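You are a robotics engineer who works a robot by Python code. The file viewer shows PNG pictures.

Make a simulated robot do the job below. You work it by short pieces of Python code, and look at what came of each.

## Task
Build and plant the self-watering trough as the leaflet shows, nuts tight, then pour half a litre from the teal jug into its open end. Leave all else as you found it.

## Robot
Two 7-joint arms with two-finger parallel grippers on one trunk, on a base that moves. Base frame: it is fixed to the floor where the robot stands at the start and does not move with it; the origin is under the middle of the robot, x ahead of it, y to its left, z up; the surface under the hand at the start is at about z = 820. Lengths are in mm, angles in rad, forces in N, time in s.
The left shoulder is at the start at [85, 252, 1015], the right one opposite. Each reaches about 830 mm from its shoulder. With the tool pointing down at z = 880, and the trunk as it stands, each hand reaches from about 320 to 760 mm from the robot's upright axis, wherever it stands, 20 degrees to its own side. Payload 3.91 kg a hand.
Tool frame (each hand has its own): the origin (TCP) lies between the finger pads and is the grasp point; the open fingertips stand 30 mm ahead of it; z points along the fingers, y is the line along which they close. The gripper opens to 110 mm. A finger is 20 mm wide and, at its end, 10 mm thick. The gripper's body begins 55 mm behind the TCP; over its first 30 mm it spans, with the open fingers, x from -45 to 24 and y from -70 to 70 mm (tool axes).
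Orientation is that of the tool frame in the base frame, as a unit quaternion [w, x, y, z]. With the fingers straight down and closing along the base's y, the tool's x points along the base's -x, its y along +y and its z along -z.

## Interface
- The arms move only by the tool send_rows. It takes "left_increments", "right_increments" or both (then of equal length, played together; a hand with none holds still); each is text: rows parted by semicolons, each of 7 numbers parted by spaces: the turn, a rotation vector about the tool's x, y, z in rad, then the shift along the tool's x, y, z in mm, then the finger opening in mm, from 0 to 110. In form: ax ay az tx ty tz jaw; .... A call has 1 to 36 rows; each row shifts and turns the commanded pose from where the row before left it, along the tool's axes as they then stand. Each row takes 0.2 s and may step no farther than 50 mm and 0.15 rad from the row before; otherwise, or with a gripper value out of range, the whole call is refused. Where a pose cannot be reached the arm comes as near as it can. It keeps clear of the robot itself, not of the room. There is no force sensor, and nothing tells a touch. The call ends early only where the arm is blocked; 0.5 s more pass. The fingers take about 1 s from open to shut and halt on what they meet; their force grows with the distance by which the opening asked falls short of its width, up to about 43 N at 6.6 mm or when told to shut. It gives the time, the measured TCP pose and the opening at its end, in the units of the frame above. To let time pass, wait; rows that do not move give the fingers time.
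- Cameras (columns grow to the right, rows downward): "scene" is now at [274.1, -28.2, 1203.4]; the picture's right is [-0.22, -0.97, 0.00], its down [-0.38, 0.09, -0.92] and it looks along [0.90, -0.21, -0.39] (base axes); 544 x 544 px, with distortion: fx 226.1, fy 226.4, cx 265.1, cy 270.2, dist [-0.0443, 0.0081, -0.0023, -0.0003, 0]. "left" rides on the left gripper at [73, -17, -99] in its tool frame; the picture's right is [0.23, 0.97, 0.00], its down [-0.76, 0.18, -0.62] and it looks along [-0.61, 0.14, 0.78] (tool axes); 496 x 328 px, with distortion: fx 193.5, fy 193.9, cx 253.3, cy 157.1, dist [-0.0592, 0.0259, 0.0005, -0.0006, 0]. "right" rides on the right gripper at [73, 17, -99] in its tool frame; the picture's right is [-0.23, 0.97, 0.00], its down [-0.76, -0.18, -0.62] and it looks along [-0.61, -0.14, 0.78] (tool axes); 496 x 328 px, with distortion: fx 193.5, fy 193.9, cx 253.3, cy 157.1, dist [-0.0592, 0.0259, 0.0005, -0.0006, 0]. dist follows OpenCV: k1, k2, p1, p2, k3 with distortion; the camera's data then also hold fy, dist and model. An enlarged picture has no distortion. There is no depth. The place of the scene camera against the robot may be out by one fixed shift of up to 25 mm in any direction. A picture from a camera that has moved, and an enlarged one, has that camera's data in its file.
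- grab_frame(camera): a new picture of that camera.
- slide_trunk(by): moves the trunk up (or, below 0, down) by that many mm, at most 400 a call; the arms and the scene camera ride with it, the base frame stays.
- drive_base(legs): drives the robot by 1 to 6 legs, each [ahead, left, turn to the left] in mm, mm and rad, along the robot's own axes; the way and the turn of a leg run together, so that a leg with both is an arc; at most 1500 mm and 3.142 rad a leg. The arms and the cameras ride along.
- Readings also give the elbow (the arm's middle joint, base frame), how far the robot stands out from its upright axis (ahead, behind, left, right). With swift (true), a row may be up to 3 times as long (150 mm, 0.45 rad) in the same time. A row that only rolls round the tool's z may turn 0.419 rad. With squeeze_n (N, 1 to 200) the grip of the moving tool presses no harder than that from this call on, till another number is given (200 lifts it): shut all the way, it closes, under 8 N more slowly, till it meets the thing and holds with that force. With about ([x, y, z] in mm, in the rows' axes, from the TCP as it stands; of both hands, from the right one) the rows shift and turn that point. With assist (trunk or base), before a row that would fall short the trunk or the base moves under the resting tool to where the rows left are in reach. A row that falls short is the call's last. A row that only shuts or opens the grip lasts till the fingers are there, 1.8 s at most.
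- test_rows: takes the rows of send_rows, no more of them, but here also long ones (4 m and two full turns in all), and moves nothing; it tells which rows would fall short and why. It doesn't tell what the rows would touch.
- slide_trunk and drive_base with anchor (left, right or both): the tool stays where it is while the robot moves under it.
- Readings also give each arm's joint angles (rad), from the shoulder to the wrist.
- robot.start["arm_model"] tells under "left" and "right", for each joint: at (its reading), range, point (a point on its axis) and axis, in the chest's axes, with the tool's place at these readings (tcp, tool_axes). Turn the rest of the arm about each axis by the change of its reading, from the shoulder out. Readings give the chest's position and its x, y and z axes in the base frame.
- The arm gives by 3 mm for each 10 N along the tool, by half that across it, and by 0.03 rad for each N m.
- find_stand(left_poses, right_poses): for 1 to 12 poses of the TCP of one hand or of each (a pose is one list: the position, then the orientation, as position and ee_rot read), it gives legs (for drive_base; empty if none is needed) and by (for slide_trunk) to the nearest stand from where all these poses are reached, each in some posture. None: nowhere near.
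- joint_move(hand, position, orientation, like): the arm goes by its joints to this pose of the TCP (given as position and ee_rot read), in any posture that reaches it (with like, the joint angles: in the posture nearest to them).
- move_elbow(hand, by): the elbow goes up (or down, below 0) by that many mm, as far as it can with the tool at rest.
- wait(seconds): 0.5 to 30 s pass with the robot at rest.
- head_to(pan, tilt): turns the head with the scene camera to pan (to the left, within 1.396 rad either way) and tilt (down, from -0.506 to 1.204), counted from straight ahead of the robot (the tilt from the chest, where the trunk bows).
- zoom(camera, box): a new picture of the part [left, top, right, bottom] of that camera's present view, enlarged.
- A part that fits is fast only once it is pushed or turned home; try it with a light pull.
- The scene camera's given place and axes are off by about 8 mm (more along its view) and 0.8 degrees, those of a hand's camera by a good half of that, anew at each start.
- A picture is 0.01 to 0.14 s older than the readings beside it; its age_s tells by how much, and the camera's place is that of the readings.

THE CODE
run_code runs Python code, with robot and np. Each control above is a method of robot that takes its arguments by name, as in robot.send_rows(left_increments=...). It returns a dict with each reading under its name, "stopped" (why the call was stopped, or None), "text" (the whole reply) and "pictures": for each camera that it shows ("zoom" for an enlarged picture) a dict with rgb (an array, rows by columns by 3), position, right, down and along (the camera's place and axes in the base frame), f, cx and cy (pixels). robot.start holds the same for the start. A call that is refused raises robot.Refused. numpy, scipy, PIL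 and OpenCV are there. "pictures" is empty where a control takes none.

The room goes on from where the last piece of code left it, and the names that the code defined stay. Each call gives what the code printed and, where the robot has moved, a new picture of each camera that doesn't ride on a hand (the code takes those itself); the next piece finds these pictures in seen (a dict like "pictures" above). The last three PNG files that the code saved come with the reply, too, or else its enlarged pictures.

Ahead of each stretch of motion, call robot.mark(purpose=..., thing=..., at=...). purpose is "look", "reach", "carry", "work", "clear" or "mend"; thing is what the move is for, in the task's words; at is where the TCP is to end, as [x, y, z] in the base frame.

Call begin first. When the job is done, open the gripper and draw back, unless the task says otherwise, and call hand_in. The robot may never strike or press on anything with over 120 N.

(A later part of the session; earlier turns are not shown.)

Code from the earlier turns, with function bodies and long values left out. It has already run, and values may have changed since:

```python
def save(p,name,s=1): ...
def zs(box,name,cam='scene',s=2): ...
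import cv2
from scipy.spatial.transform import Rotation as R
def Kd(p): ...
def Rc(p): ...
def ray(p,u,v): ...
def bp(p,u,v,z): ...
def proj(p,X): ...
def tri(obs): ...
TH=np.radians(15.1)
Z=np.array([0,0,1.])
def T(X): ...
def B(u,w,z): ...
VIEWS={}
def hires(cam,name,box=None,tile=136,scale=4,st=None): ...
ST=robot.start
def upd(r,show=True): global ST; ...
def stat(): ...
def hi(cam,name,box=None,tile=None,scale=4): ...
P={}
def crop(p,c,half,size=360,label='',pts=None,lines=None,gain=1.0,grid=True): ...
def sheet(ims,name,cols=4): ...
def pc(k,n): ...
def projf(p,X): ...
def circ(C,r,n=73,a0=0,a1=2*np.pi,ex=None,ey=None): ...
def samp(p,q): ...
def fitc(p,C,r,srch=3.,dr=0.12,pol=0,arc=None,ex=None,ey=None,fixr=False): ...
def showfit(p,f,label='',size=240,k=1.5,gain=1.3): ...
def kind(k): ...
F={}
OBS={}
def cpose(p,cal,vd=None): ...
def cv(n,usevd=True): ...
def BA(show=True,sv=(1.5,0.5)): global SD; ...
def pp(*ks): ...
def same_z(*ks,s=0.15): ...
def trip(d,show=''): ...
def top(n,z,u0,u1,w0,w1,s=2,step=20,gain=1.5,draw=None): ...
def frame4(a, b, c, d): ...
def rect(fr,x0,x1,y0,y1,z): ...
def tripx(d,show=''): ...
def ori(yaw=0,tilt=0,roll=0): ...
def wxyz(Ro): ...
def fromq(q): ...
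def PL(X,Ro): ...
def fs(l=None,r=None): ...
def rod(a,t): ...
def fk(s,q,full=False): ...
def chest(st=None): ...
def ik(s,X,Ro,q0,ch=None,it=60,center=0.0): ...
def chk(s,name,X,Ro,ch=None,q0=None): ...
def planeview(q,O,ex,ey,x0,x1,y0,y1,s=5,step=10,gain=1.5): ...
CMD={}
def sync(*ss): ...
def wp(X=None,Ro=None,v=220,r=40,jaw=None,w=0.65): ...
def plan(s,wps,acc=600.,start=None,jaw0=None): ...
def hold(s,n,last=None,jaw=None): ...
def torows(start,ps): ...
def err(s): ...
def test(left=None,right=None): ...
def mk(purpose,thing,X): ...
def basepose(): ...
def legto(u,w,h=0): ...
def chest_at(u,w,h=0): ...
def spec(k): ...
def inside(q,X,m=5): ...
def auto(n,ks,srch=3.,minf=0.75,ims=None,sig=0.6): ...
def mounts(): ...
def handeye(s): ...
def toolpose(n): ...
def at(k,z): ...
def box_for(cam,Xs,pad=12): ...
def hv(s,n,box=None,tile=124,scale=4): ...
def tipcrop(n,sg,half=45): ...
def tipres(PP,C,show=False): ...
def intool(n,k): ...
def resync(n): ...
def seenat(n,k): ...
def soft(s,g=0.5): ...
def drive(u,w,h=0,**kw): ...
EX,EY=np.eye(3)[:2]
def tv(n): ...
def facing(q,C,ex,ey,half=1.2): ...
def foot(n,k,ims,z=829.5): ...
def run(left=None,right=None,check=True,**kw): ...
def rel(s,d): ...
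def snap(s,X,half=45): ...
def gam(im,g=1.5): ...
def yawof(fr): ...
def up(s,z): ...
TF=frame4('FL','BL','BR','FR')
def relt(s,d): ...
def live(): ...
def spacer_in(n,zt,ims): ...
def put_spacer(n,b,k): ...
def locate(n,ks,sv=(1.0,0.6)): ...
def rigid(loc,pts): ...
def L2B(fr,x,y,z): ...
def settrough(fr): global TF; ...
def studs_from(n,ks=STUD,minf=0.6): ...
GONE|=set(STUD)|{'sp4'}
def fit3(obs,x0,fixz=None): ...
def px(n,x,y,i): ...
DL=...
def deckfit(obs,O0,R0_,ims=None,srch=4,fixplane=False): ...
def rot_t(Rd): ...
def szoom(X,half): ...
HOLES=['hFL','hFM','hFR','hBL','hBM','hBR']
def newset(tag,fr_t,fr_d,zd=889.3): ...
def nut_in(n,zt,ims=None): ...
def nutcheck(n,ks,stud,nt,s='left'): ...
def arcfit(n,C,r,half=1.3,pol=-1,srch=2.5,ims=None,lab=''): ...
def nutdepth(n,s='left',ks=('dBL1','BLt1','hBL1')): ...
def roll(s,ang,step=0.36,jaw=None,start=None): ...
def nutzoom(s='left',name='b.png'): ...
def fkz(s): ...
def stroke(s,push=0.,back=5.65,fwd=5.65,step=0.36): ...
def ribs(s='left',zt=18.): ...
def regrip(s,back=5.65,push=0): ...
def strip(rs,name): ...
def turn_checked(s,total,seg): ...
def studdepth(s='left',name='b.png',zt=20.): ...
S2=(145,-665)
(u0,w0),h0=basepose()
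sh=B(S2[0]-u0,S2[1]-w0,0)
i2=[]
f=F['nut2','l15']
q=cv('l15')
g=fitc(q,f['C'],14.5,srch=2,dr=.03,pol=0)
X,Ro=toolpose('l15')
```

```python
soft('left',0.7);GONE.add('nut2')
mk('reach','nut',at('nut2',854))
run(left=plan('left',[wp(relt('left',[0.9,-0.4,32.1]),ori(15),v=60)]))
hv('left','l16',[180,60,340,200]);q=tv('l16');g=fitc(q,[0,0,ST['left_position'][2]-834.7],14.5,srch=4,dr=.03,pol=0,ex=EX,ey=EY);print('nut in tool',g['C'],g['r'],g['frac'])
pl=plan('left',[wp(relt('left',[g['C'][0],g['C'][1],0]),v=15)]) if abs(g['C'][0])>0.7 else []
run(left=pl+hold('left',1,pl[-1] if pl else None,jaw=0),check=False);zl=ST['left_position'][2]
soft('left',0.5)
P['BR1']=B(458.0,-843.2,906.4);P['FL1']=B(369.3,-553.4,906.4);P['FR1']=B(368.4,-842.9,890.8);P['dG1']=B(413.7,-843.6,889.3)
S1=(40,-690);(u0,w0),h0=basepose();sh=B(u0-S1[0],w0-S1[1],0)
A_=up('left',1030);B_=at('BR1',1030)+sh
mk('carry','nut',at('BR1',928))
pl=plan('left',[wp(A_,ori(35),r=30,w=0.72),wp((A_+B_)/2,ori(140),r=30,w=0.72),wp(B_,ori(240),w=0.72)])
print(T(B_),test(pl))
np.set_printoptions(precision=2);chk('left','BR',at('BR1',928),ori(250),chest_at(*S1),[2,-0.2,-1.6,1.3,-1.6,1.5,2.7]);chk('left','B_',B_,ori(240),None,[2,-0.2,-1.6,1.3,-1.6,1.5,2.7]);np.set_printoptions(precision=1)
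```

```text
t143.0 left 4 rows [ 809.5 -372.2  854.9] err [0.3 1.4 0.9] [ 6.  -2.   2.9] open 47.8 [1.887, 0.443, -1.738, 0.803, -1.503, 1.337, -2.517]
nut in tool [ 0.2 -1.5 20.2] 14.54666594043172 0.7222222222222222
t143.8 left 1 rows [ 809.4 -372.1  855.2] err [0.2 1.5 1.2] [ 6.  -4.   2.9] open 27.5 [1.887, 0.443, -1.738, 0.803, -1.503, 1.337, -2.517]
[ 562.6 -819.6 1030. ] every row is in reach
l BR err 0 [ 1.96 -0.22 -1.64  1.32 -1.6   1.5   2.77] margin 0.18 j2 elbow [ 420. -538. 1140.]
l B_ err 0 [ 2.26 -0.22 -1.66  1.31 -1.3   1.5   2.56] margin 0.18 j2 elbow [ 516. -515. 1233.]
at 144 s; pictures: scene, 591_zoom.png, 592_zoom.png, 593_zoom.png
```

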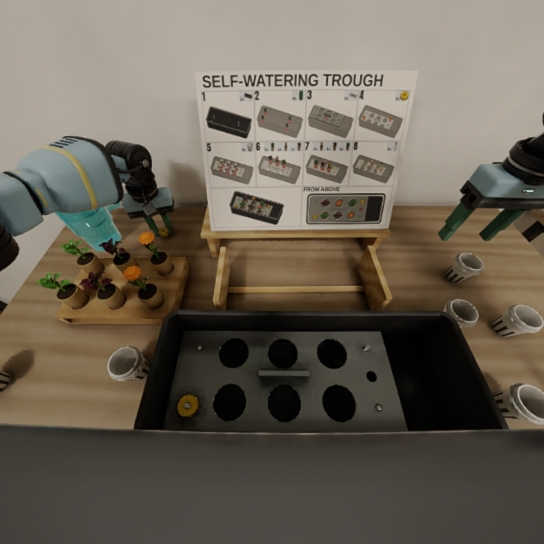

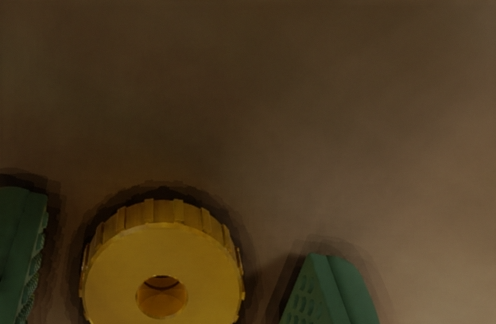

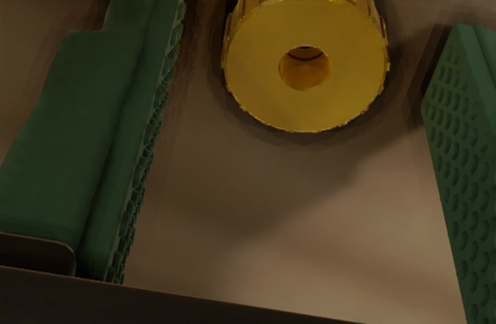

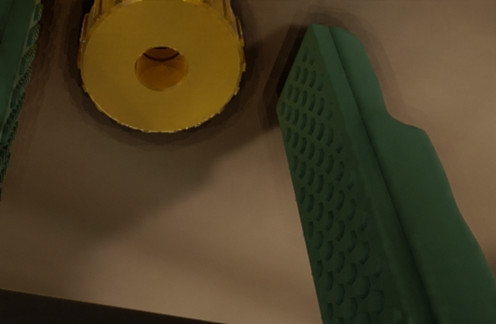

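```python
LF=[trip(dict(s0=(500,60),s1=(283,48)),'') if 0 else None]
print(T(trip(dict(s0=(744,56),s1=(705,39)))),T(trip(dict(s0=(806,262),s1=(741,302)))),T(trip(dict(s0=(570,321),s1=(327,352)))))
V_=B(640,-470,1030)
pl=plan('left',[wp(A_,ori(35),r=25,w=0.72),wp(V_,ori(105),r=70,w=0.72),wp(B_,ori(240),w=0.72)])
run(left=pl)
drive(*S1)
run(left=plan('left',[wp(at('BR1',982),ori(253))]))
hv('left','l17',[0,0,496,200]);save(VIEWS['l17'],'a.png',.7)
```

```text
[ 885.8 -957.1 1174.2] [ 735.  -959.6  913. ] [ 727.  -538.8  915.5]
t151.1 left 31 rows [ 565.3 -819.7 1030.2] err [ 2.7 -0.1  0.2] [-5.2  2.2  3.4] open 27.5 [2.281, -0.222, -1.665, 1.302, -1.274, 1.492, 2.552]
t 152.9 stop None base [  46.8 -691.7] 0.0015 trunk [-414.0, 101.0] chest [  86.4 -687.3 1160.7]
  left [ 461.1 -843.9 1028.8] [0.001, 0.792, 0.61, -0.001] 27.5 [2.285, -0.218, -1.665, 1.307, -1.274, 1.492, 2.552] elb [ 411.6 -536.8 1232.3]
  right [  534.5 -1067.5  1013.3] [-0.003, -0.133, 0.991, 0.002] 72.0 [2.251, 1.126, -1.719, 1.772, 1.689, -1.616, 0.639] elb [  269.9 -1228.5  1188.8]
left (array([-4.2, -0.2, -1.2]), array([-2.6,  1.1, -1.1]))
right (array([-3.5,  1. , -1.8]), array([2.2, 4.2, 0.2]))
t154.0 left 4 rows [ 454.  -842.2  982.7] err [-4.   1.   0.7] [-3.5 -1.9 -0.8] open 27.5 [2.232, -0.223, -1.742, 1.356, -1.314, 1.403, 2.812]
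at 154 s; pictures: scene, a.png
```

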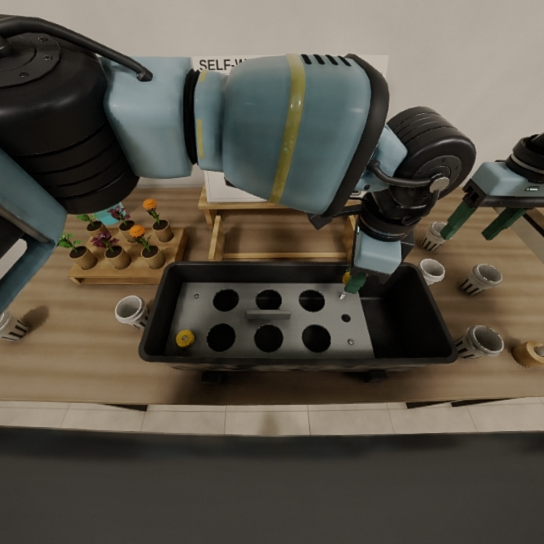

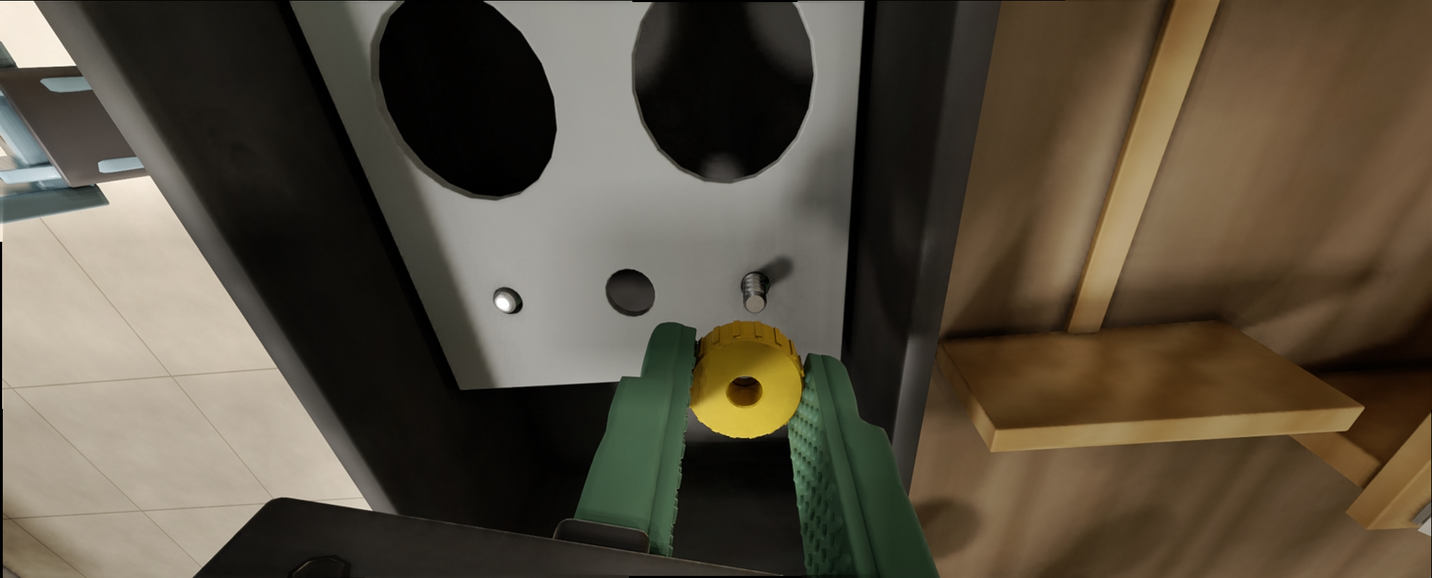

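```python
ims=[];q=cv('l17')
f=fitc(q,P['BR1'],3.0,srch=4,dr=.05,pol=0);ims.append(showfit(q,f,size=300));st=f['C'];print('stud',T(st),f['r'])
LM={}
for k,C,r,half in(('g',P['dG1'],8.65,None),('br',at('BR1',889.3),4.95,1.3),('fr',at('FR1',889.3),4.95,None)):
    LM[k]=(arcfit('l17',C,r,half,-1,srch=3,ims=ims,lab=k)['C'],r,half);print(k,T(LM[k][0]))
qq=tv('l17');zt=zl-834.7;g=fitc(qq,[0,0,zt],14.5,srch=3,dr=.03,pol=0,ex=EX,ey=EY);ims.append(showfit(qq,g,size=300));nt=g['C'];print('nut',nt,g['r'])
sheet(ims,'a.png',5)
X,Ro=toolpose('l17');d=st-(X+Ro.apply(nt+[0,0,15]));print(T(d),'tilt',T(Ro.apply([0,0,1000]))[:2])
mk('carry','nut',at('BR1',928))
run(left=plan('left',[wp(rel('left',d+Z*3),v=60)]))
hv('left','l18',[60,0,330,200]);ims=[]
for k,(C,r,half) in LM.items():
    f=arcfit('l18',C,r,1.0 if half else None,-1,srch=3,ims=ims,lab=k);P['tmp'+k]=C;GONE.add('tmp'+k)
    if f['frac']>0.6: OBS['tmp'+k,'l18']=(f['uv'],0.8)
print(locate('l18',['tmp'+k for k in LM],sv=(1,1)))
for k in LM: OBS.pop(('tmp'+k,'l18'),None)
X,Ro=toolpose('l18');d=st-(X+Ro.apply(nt+[0,0,15]));print(T(d));sheet(ims,'b.png')
```

```text
stud [ 458.2 -842.6  906.4] 2.982066216789547
g [ 413.9 -843.   889.3]
br [ 458.6 -842.9  889.3]
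fr [ 369.  -842.7  889.3]
nut [ 0.3 -0.1 20.5] 14.167309489161777
[  4.2  -0.6 -40.8] tilt [ 1.9 -2.9]
t155.2 left 4 rows [ 459.6 -844.   941.9] err [-2.6 -0.2 -2.3] [-4.5 -0.2 -3.6] open 27.5 [2.168, -0.237, -1.798, 1.332, -1.358, 1.351, 2.801]
(array([-0.1,  0.2,  0.1, -0.3,  0.4,  1.2]), np.float64(0.4675340340696918))
[-1.   0.7 -2. ]
at 155 s; pictures: scene, a.png, b.png
```

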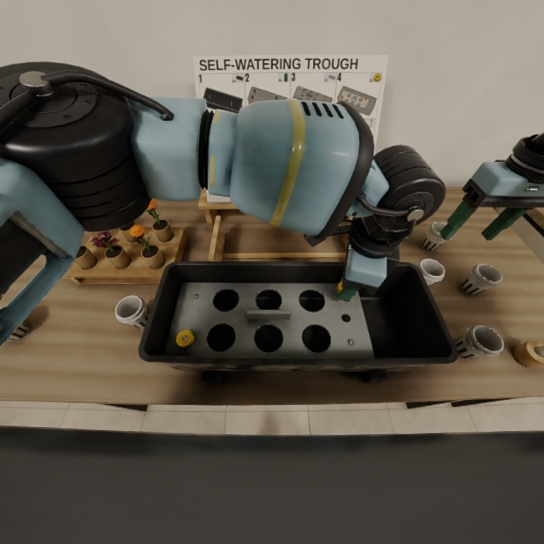

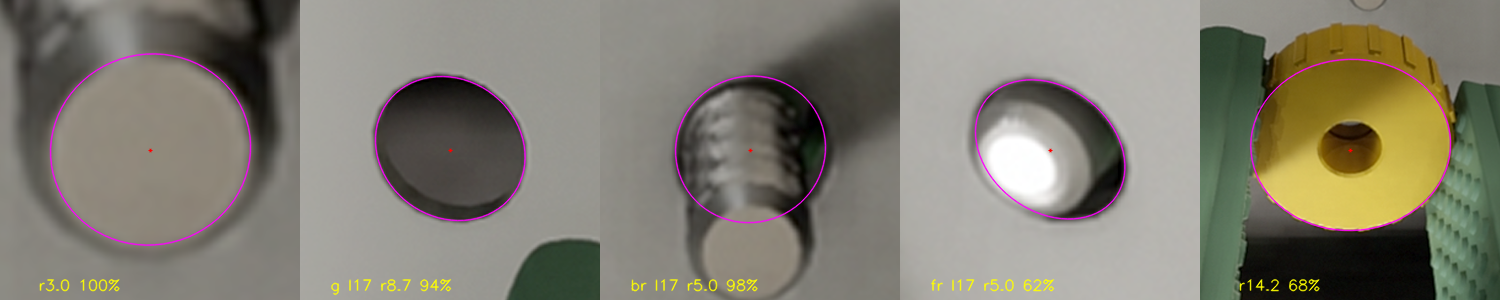

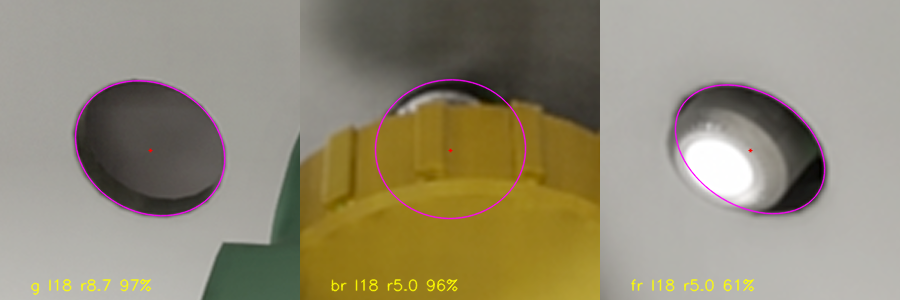

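```python
dd=d*[1,1,0]
mk('carry','nut',at('BR1',928))
run(left=plan('left',[wp(rel('left',dd-Z*0.6),v=10,r=0.5),wp(rel('left',dd-Z*5),v=12,r=1),wp(rel('left',dd-Z*16.8),v=25)]))
z=robot.zoom(camera='left',box=[221,98,301,151])['pictures']['zoom'];save(z,'a.png',1.5)
```

```text
t156.8 left 6 rows [ 458.1 -843.7  927.3] err [-3.1 -0.6 -0.1] [-4.5 -0.2 -3.6] open 27.5 [2.143, -0.239, -1.819, 1.337, -1.379, 1.326, 2.808]
at 157 s; pictures: scene, a.png
```

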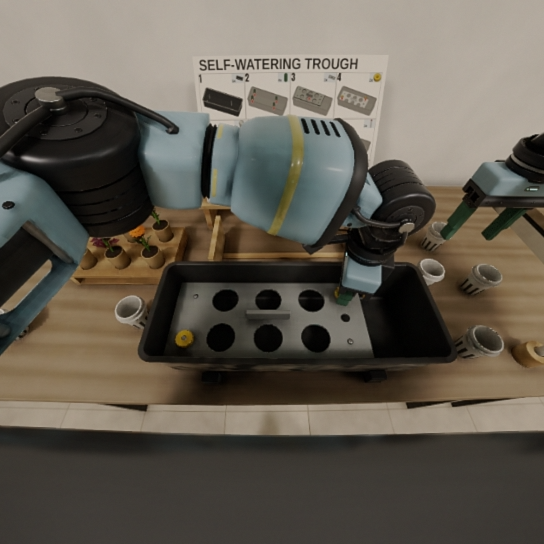

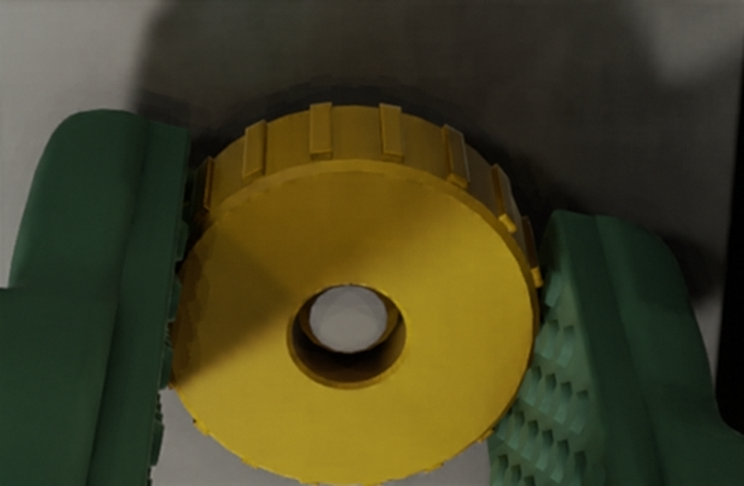

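```python
mk('work','nut',at('BR1',923))
run(left=roll('left',5.62,0.33),check=False);studdepth(name='a.png')
stroke('left',push=1.0,back=5.62,fwd=5.62);studdepth(name='b.png')
```

```text
t161.0 left 19 rows [ 458.2 -843.4  928.4] err [-3.  -0.3  1. ] [-2.7 -3.  -1.7] open 27.5 [2.014, -0.218, -1.677, 1.335, -1.548, 1.464, -2.796]
nut [ 0.9 -0.3 20. ] stud r 3.01 depth 1.15
t169.4 left 35 rows [ 457.8 -841.4  926. ] err [-3.4  1.7 -0.4] [ 0.1 -2.8 -6.2] open 27.6 [2.033, -0.218, -1.689, 1.339, -1.529, 1.456, -2.796]
nut [ 0.4 -0.4 20. ] stud r 3.05 depth -0.00
at 169 s; pictures: scene, a.png, b.png
```

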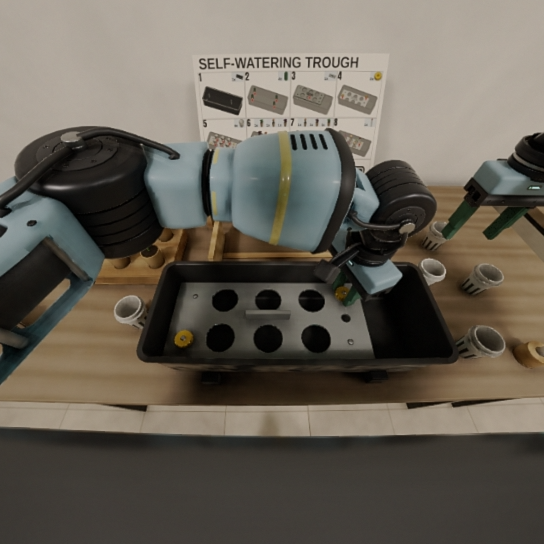

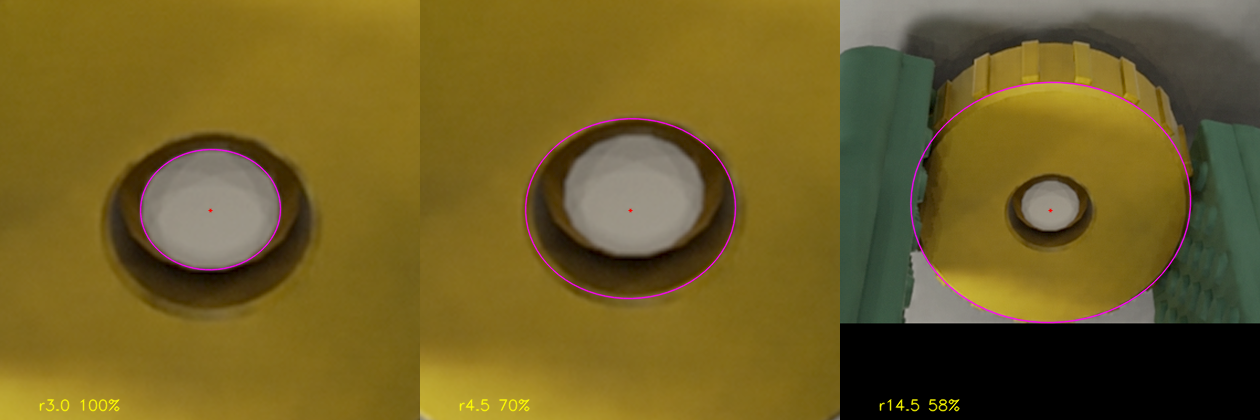

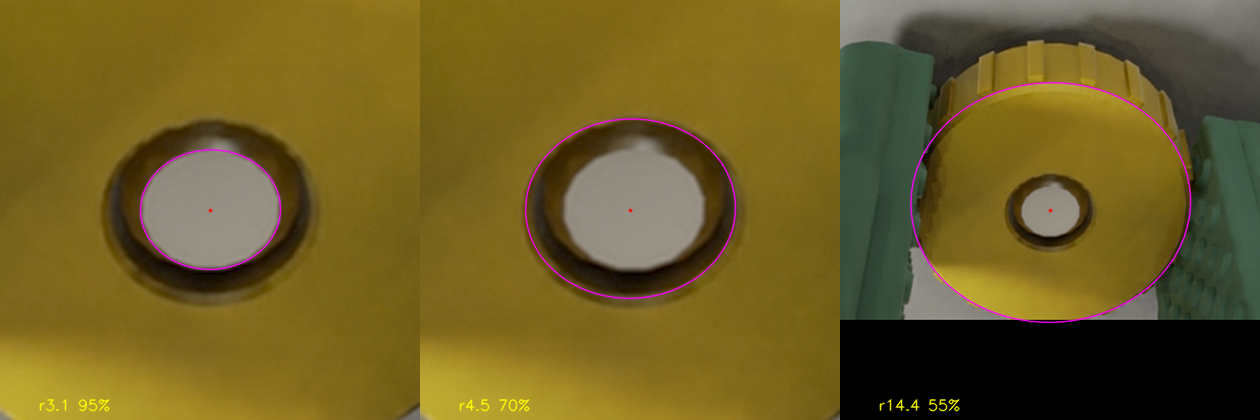

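```python
mk('work','nut',at('BR1',923))
stroke('left',push=1.2,back=5.62,fwd=5.62);studdepth(name='a.png')
stroke('left',push=1.2,back=5.62,fwd=5.62);studdepth(name='b.png')
```

```text
t177.6 left 35 rows [ 457.2 -842.1  925. ] err [-4.   1.  -0.2] [ 3.  -2.7 -6.2] open 27.5 [2.009, -0.22, -1.682, 1.333, -1.552, 1.464, -2.798]
nut [ 0.1 -0.4 20. ] stud r 3.07 depth -1.14
t185.8 left 35 rows [ 458.9 -842.2  924. ] err [-2.3  0.8 -0. ] [-2.7 -3.  -1.7] open 26.9 [2.019, -0.216, -1.691, 1.337, -1.541, 1.452, -2.794]
nut [-0.  -0.2 20. ] stud r 3.1 depth -2.50
at 186 s; pictures: scene, a.png, b.png
```

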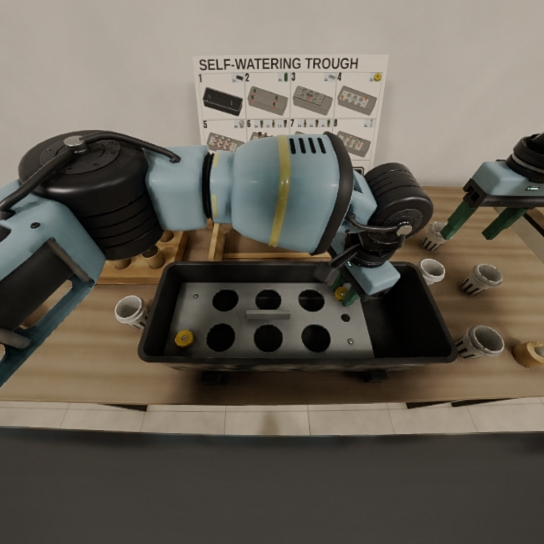

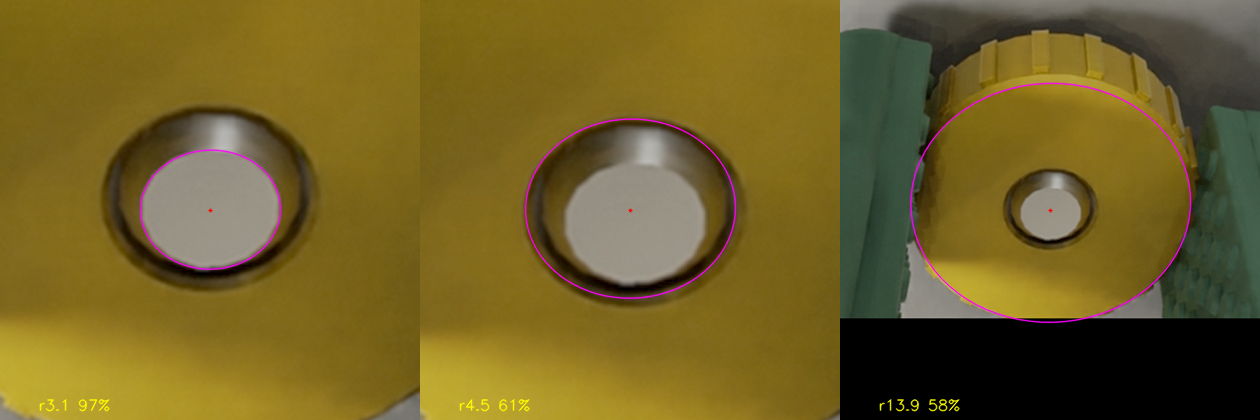

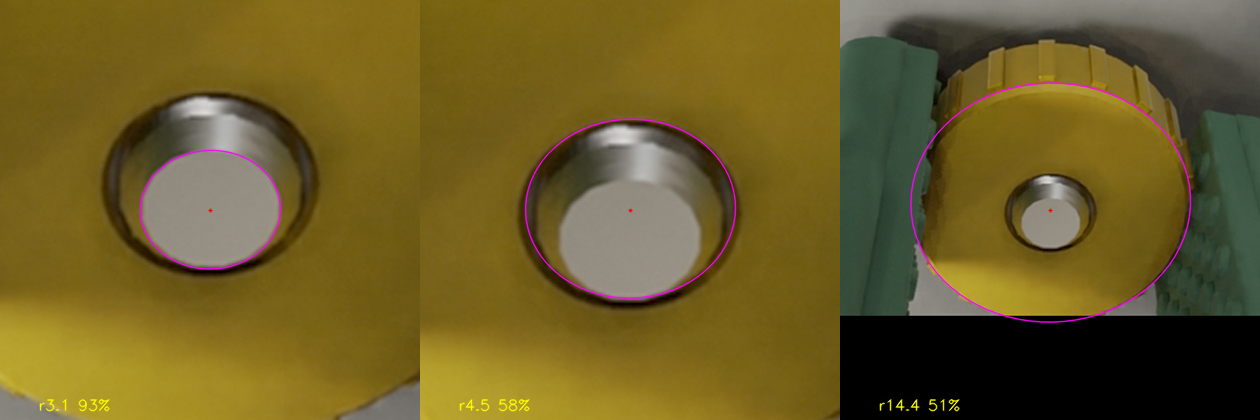

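```python
mk('work','nut',at('BR1',923))
regrip('left',back=5.62,push=0.5)
rs=[ribs()[0]];e0=err('left')[1][2]
for a in(4.3,0.66,0.66):
    run(left=roll('left',a,0.3),check=False);rs.append(ribs()[0]);lag=err('left')[1][2]-e0;print('lag',lag)
    if lag>18 and a<1: break
strip(rs,'a.png');studdepth()
```

```text
t190.3 left 18 rows [ 458.8 -842.4  924.2] err [-2.4  0.7  0.7] [-4.5 -0.2 -0.8] open 28.0 [2.115, -0.23, -1.796, 1.34, -1.417, 1.347, 2.819]
t193.9 left 16 rows [ 458.6 -842.4  923.8] err [-2.6  0.7  0.3] [0.2 2.  7.3] open 28.0 [2.012, -0.223, -1.702, 1.326, -1.534, 1.447, -1.473]
lag 8.105023878490424
t195.0 left 4 rows [ 458.7 -842.4  923.3] err [-2.5  0.7 -0.2] [-5.5  2.4 26.1] open 27.2 [2.005, -0.218, -1.691, 1.33, -1.545, 1.449, -2.114]
lag 26.89083987783401
nut [ 1.6 -0.4 20. ] stud r 3.1 depth -3.32
at 195 s; pictures: scene, a.png, b.png
```

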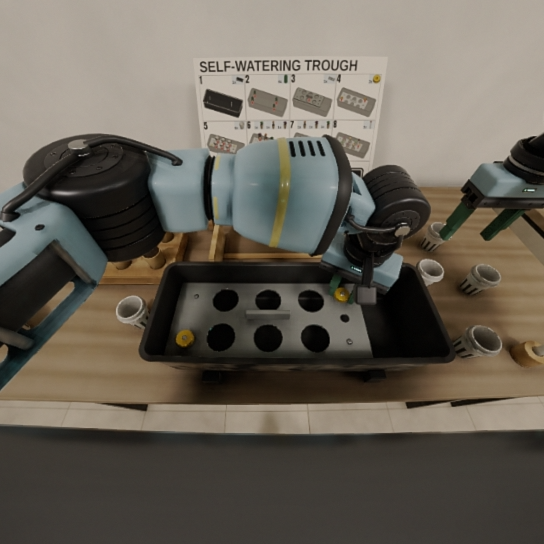

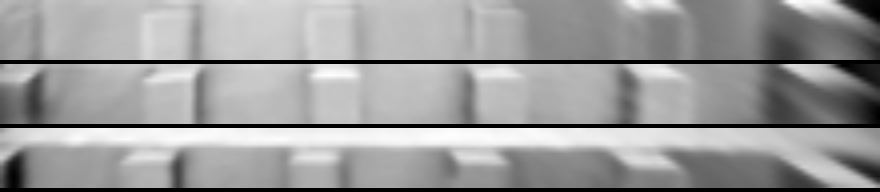

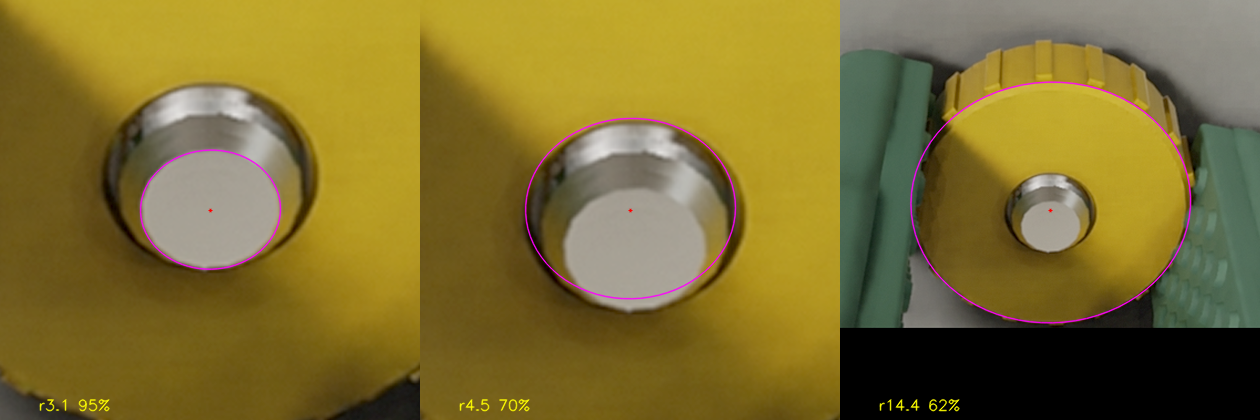

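```python
def prof(n,k,r0,r1,z0,z1,s=7):
    q=cv(n);C=at(k,0);d=q['position']-C;d[2]=0;d/=np.linalg.norm(d);side=np.cross(Z,d)
    return planeview(q,C,side,-Z,r0,r1,-z1,-z0,s,step=5,gain=1.3)
sheet([prof('s1','cup6',-38,38,812,905),prof('s0','cup2',-38,38,812,905),prof('s1','cup5',-38,38,812,905)],'a.png')
ims=[]
for n,k in(('s0','cup2'),('s1','cup3'),('s1','cup5'),('l1','cup1')):
    q=cv(n);c=P[k];Ls=[(projf(q,circ(at(k,z),r)),col) for r,z,col in((25.5,888.2,(255,0,255)),(29,878.5,(255,255,0)),(29,876,(0,255,255)),(18,820,(255,0,0)))]
    ims.append(crop(q,projf(q,c-Z*30),62*q['f']/((c-q['position'])@q['along']),560,n,lines=Ls,gain=1.2,grid=False))
sheet(ims,'b.png',2);pp('cup1','cup2','cup3','cup4','cup5','cup6')
```

```text
cup1 [ 400.1 -150.3  887.9] [0.4 0.4 0.6]
cup2 [ 434.5 -422.3  887.9] [0.3 0.3 0.6]
cup3 [  371.5 -1098.2   887.9] [0.4 0.4 0.6]
cup4 [  532.  -1061.5   887.9] [0.5 0.4 0.6]
cup5 [  517.9 -1185.7   887.9] [0.6 0.5 0.6]
cup6 [  655.6 -1141.6   887.9] [0.7 0.5 0.6]
at 195 s; pictures: a.png, b.png
```

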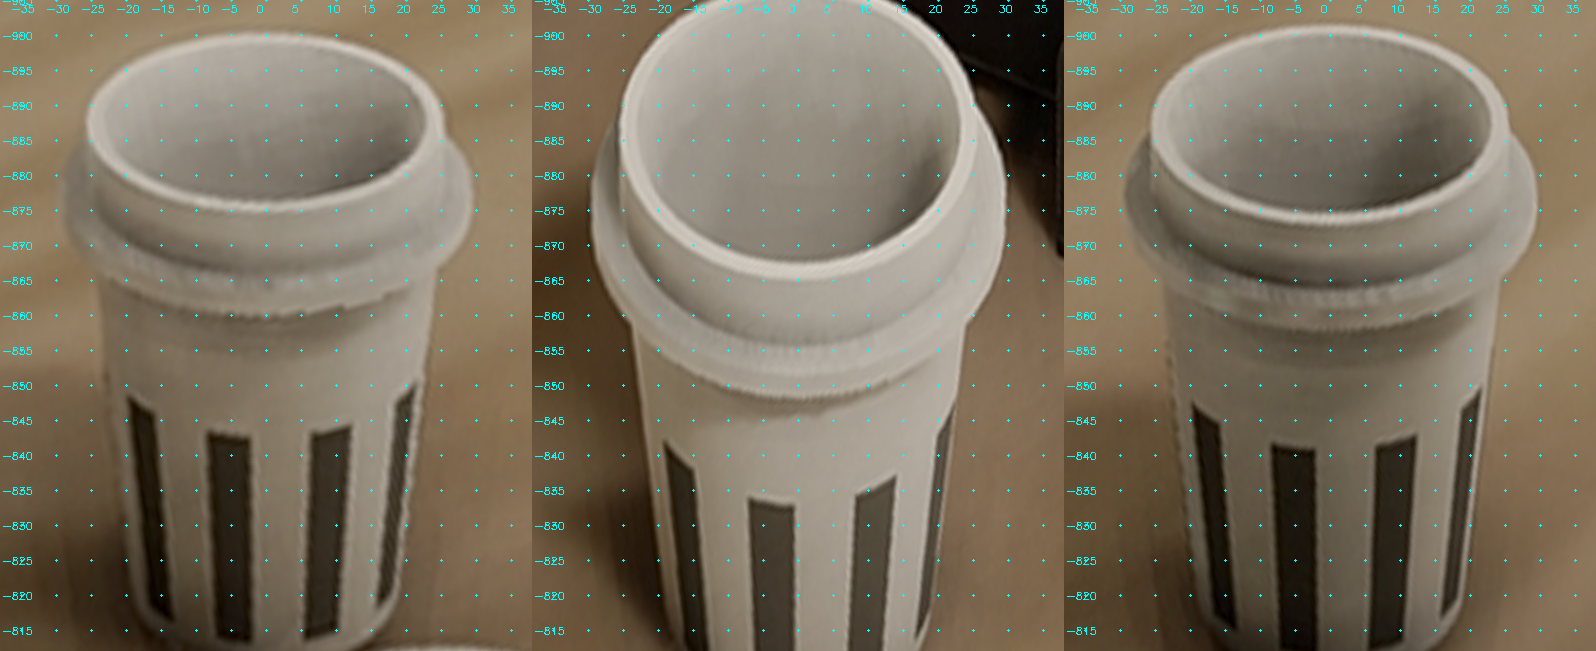

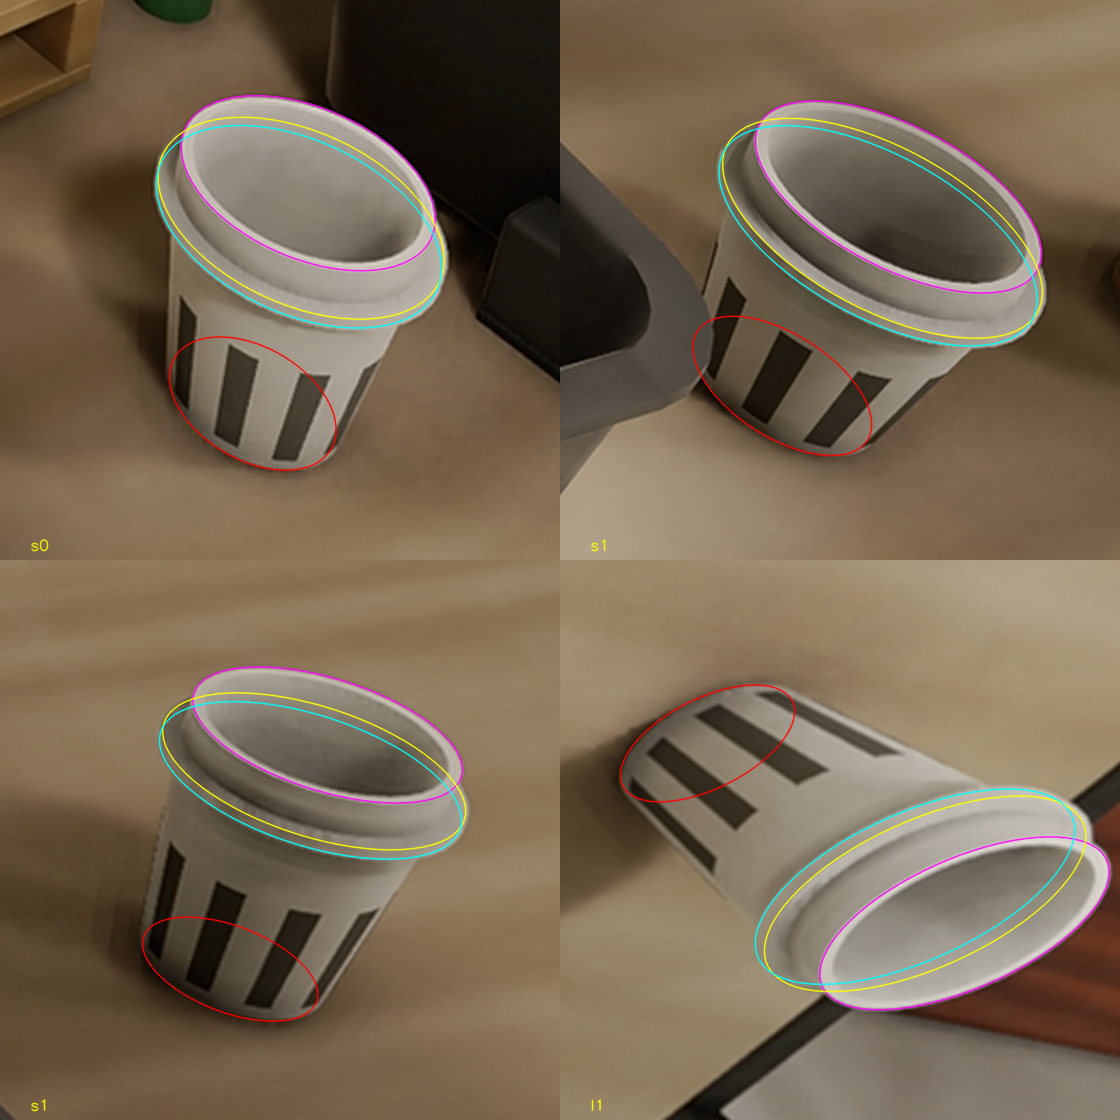

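```python
mk('clear','nut',up('left',1000))
run(left=hold('left',1,jaw=38),check=False);soft('left',0.8);soft('right',0.6)
ZC=910.
mk('reach','net cups',at('cup2',ZC))
pl=plan('left',[wp(up('left',1005),None,r=25),wp(at('cup2',1005),ori(0),r=35,jaw=68),wp(at('cup2',ZC+25),None,r=5),wp(at('cup2',ZC),None,v=70)])
pr=plan('right',[wp(at('cup4',ZC+25),ori(0),r=5,jaw=68),wp(at('cup4',ZC),None,v=70)])
run(left=pl,right=hold('right',len(pl)-len(pr))+pr)
def cup_in(s,n,zt,ims):
    hv(s,n,[190,75,335,190] if s=='left' else [175,75,320,190],tile=146,scale=3.4);q=tv(n)
    f=fitc(q,[0,0,zt],23,srch=5,dr=.02,pol=-1,ex=EX,ey=EY);ims.append(showfit(q,f,s,420,k=1.7));print(s,'cup in tool',f['C'],round(f['r'],2),round(f['frac'],2));return f['C']
ims=[];cl=cup_in('left','l19',ST['left_position'][2]-888,ims);cr=cup_in('right','r19',ST['right_position'][2]-888,ims);sheet(ims,'a.png')
GONE|={'cup2','cup4'}
hi('scene','s13',[100,230,544,380]);i2=[];auto('s13',live(),minf=0.8,ims=i2);print(locate('s13',live()))
ims=[];O,Rd=deckfit({'s13':(cv('s13'),HOLES+['dG'],0.5)},B(413.8,-698.4,889.3),R.from_rotvec([0,0,TH]),ims,fixplane=True,srch=3);print(T(O),rot_t(Rd))
auto('s13',['FL1','BR1'],minf=0.6,ims=ims)
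for k in['FL1','BR1']:
    if (k,'s13') in OBS: print(k,T(seenat('s13',k)));OBS.pop((k,'s13'))
sheet(ims,'b.png',5);save(VIEWS['s13'],'c.png',.8)
```

```text
t195.5 left 1 rows [ 458.6 -842.4  923.3] err [-2.6  0.7 -0.2] [-4.5 -0.3  1.8] open 38.3 [2.005, -0.218, -1.691, 1.328, -1.545, 1.449, -2.138]
t199.2 left 16 rows [ 433.9 -422.5  910.3] err [-0.6 -0.2  0.3] [ 0.3  2.  -0.7] open 68.3 [1.974, 1.079, -1.724, 2.227, -1.695, 1.438, -1.983]
t199.2 right 16 rows [  530.4 -1061.8   910.5] err [-1.6 -0.3  0.5] [-2.3 -1.7  1.3] open 68.2 [2.053, 1.115, -1.796, 1.789, 1.55, -1.388, 0.672]
left cup in tool [ 0.2  0.9 22.3] 23.11 0.76
right cup in tool [-1.1  0.1 22.5] 22.9 0.79
(array([-0.2, -0. , -0.1,  0. , -0.1, -0. ]), np.float64(0.08550165335218161))
deck fit rms 0.35 sd [0.2 0.2 0.  0.  0.  1.7]
[ 414.3 -697.6  889.3] [ 0.   0.  -4.6]
FL1 [ 369.3 -552.5  906.4]
BR1 [ 458.2 -842.2  906.4]
at 199 s; pictures: scene, a.png, b.png, c.png
```

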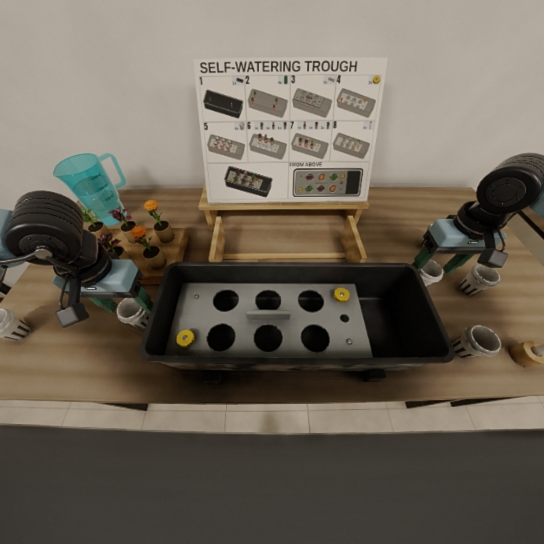

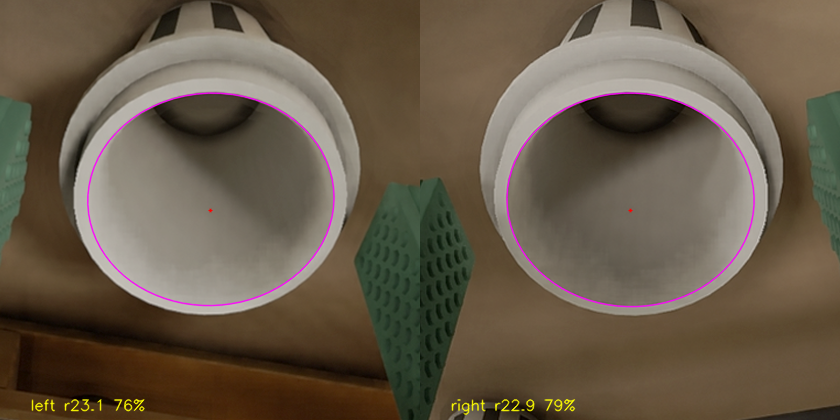

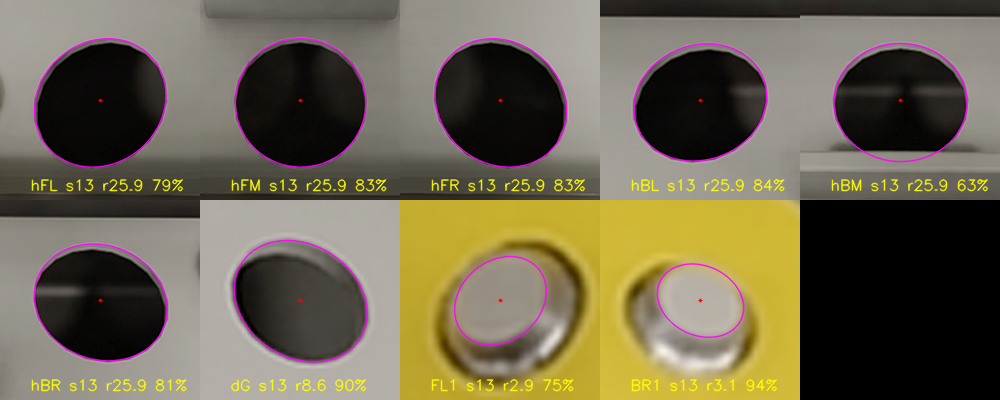

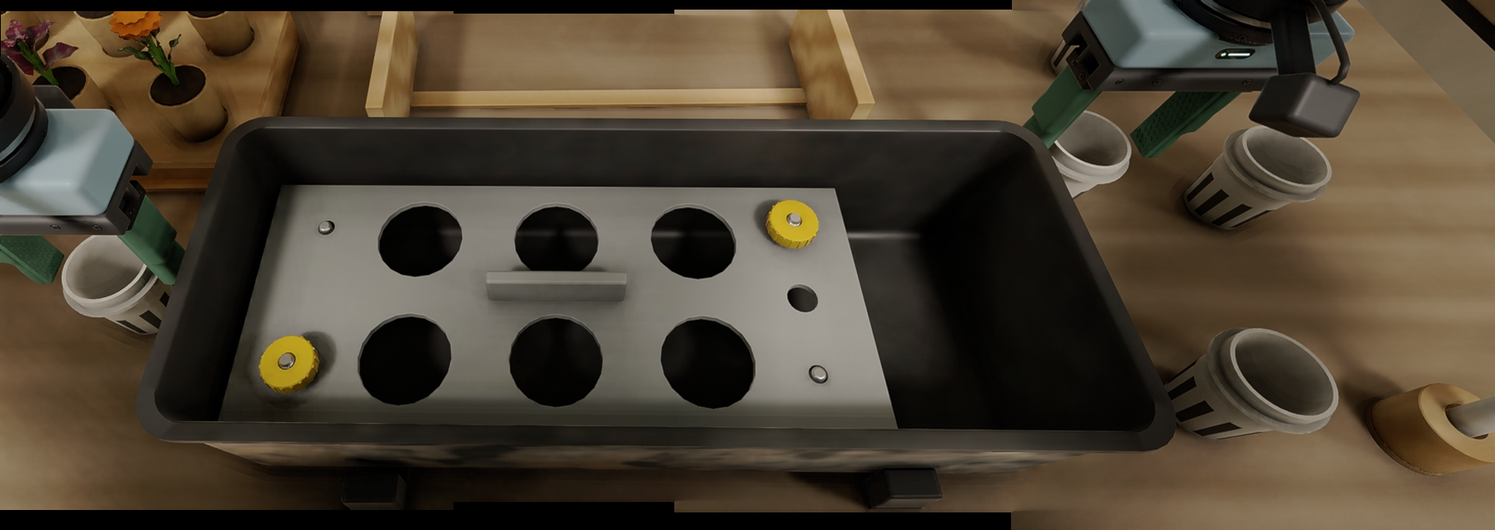

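```python
DK=(O*[1,1,0],Rd.apply([1,0,0]),Rd.apply([0,1,0]))
HP={k:L2B(DK,*DL[k],889.3) for k in HOLES+['dG']}
run(left=hold('left',1,jaw=0),right=hold('right',1,jaw=0),squeeze_n=12,check=False)
ims=[];INH={}
INH['left']=cup_in('left','l20',ST['left_position'][2]-888,ims);INH['right']=cup_in('right','r20',ST['right_position'][2]-888,ims);sheet(ims,'a.png')
soft('left');soft('right')
def tcp_for(s,X,Ro): return X-Ro.apply(INH[s])
def carry_cup(s,h,yaw=0):
    Ro=ori(yaw);top_=tcp_for(s,HP[h]+Z*12.2,Ro);a=top_.copy();a[2]=1045
    return plan(s,[wp(up(s,1045),None,r=32),wp(a,Ro,r=28),wp(top_+Z*22,None,v=150)])
def seat_cup(s,h,extra=1.0):
    Ro=CMD[s][1];top_=tcp_for(s,HP[h]+Z*12.2,fromq(ST[s+'_ee_rot']));d=top_-np.array(ST[s+'_position'])
    print('  seat',h,T(d));return plan(s,[wp(rel(s,d*[1,1,0.4]),v=45,r=2),wp(rel(s,d-Z*extra),v=35)])
mk('carry','net cup',HP['hBM']+Z*34)
run(right=carry_cup('right','hBM'))
sheet([gam(snap('right',CMD['right'][0]-Z*30,90)),cv2.resize(gam(szoom(HP['hBM'],40)),(496,496))[86:410]],'b.png')
```

```text
t200.7 left 1 rows [ 433.9 -422.6  910.2] err [-0.6 -0.3  0.2] [ 0.3  2.  -0.7] open 50.2 [1.974, 1.079, -1.726, 2.227, -1.695, 1.436, -1.983]
t200.7 right 1 rows [  530.3 -1061.8   910.3] err [-1.7 -0.3  0.3] [-2.3 -1.7  1.3] open 50.4 [2.053, 1.115, -1.796, 1.789, 1.548, -1.388, 0.672]
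left cup in tool [ 0.2 -0.2 22.2] 23.06 0.71
right cup in tool [-1.5  0.  22.3] 22.95 0.74
t204.4 right 16 rows [ 452.1 -698.5  946.2] err [ 1.4 -0.7  0.4] [-2.2 -1.7  1.3] open 50.2 [2.133, 0.271, -1.765, 1.887, 1.637, -1.384, 1.597]
at 204 s; pictures: scene, a.png, b.png
```

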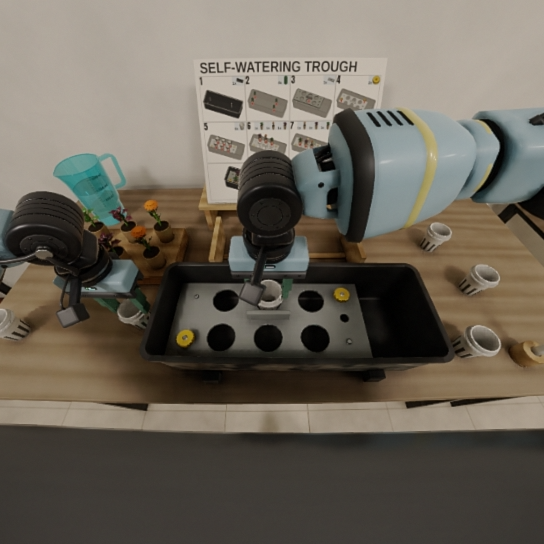

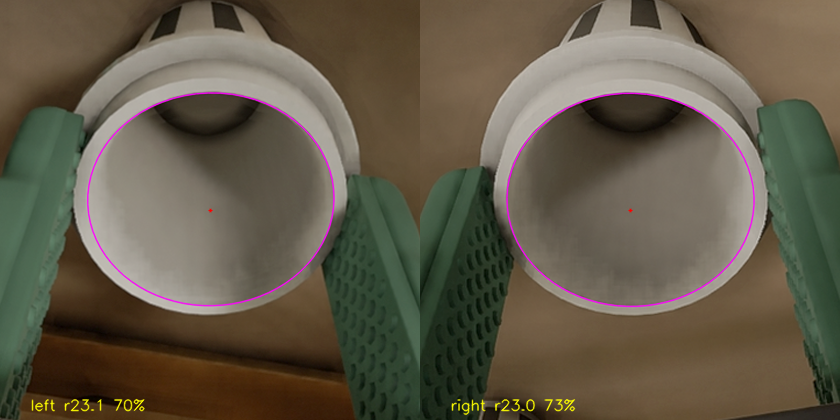

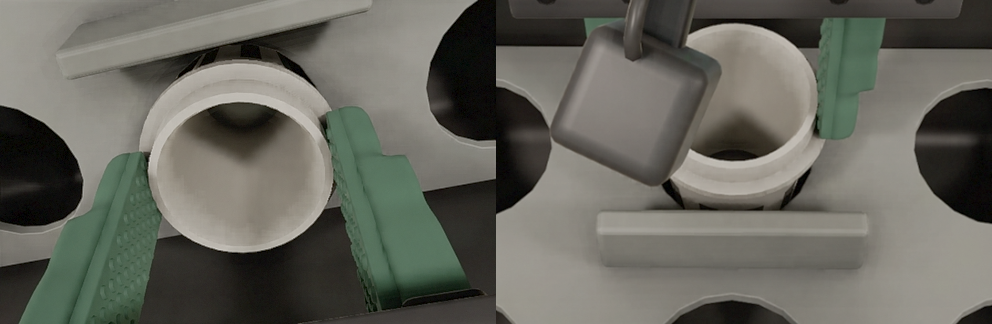

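```python
mk('carry','net cup',HP['hBM']+Z*34)
run(right=seat_cup('right','hBM'))
im1=gam(snap('right',CMD['right'][0]-Z*30,90))
def reach_cup(s,k,yaw=0,zt=1005):
    return plan(s,[wp(up(s,zt),None,r=25),wp(at(k,zt),ori(yaw),r=35,jaw=68),wp(at(k,ZC+25),None,r=5),wp(at(k,ZC),None,v=70)])
mk('clear','net cup',up('right',1005))
run(right=hold('right',1,jaw=58),check=False);soft('right',0.5)
mk('carry','net cup (right hand reaches for the next)',HP['hBL']+Z*34)
pr=reach_cup('right','cup6',-10);pl=carry_cup('left','hBL')
run(right=pr,left=hold('left',max(2,len(pr)-len(pl)))+pl)
ims=[];cup_in('right','r21',ST['right_position'][2]-888,ims);GONE.add('cup6')
sheet([im1,gam(snap('left',CMD['left'][0]-Z*30,90))],'b.png');sheet(ims,'a.png')
```

```text
seat hBM [ -1.4   0.8 -22.4]
t205.5 right 4 rows [ 450.4 -695.4  923.3] err [1.1 1.5 0.9] [-2.2 -1.7 -0.7] open 50.2 [2.093, 0.262, -1.792, 1.881, 1.59, -1.358, 1.607]
t206.1 right 1 rows [ 450.2 -695.4  923.2] err [0.9 1.6 0.8] [-2.2 -1.7 -0.7] open 58.1 [2.093, 0.26, -1.792, 1.881, 1.59, -1.358, 1.607]
t210.2 left 18 rows [ 452.9 -614.5  946.1] err [ 0.  -1.9  0.4] [ 0.3  2.  -0.7] open 50.1 [2.065, 0.475, -1.71, 2.012, -1.564, 1.449, -1.609]
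t210.2 right 18 rows [  656.1 -1143.5   910.2] err [ 0.5 -1.9  0.2] [0.9 3.9 3. ] open 68.1 [1.995, 0.808, -1.78, 0.972, 1.691, -1.396, 0.325]
right cup in tool [ 0.   0.9 22.2] 23.08 0.75
at 210 s; pictures: scene, b.png, a.png
```

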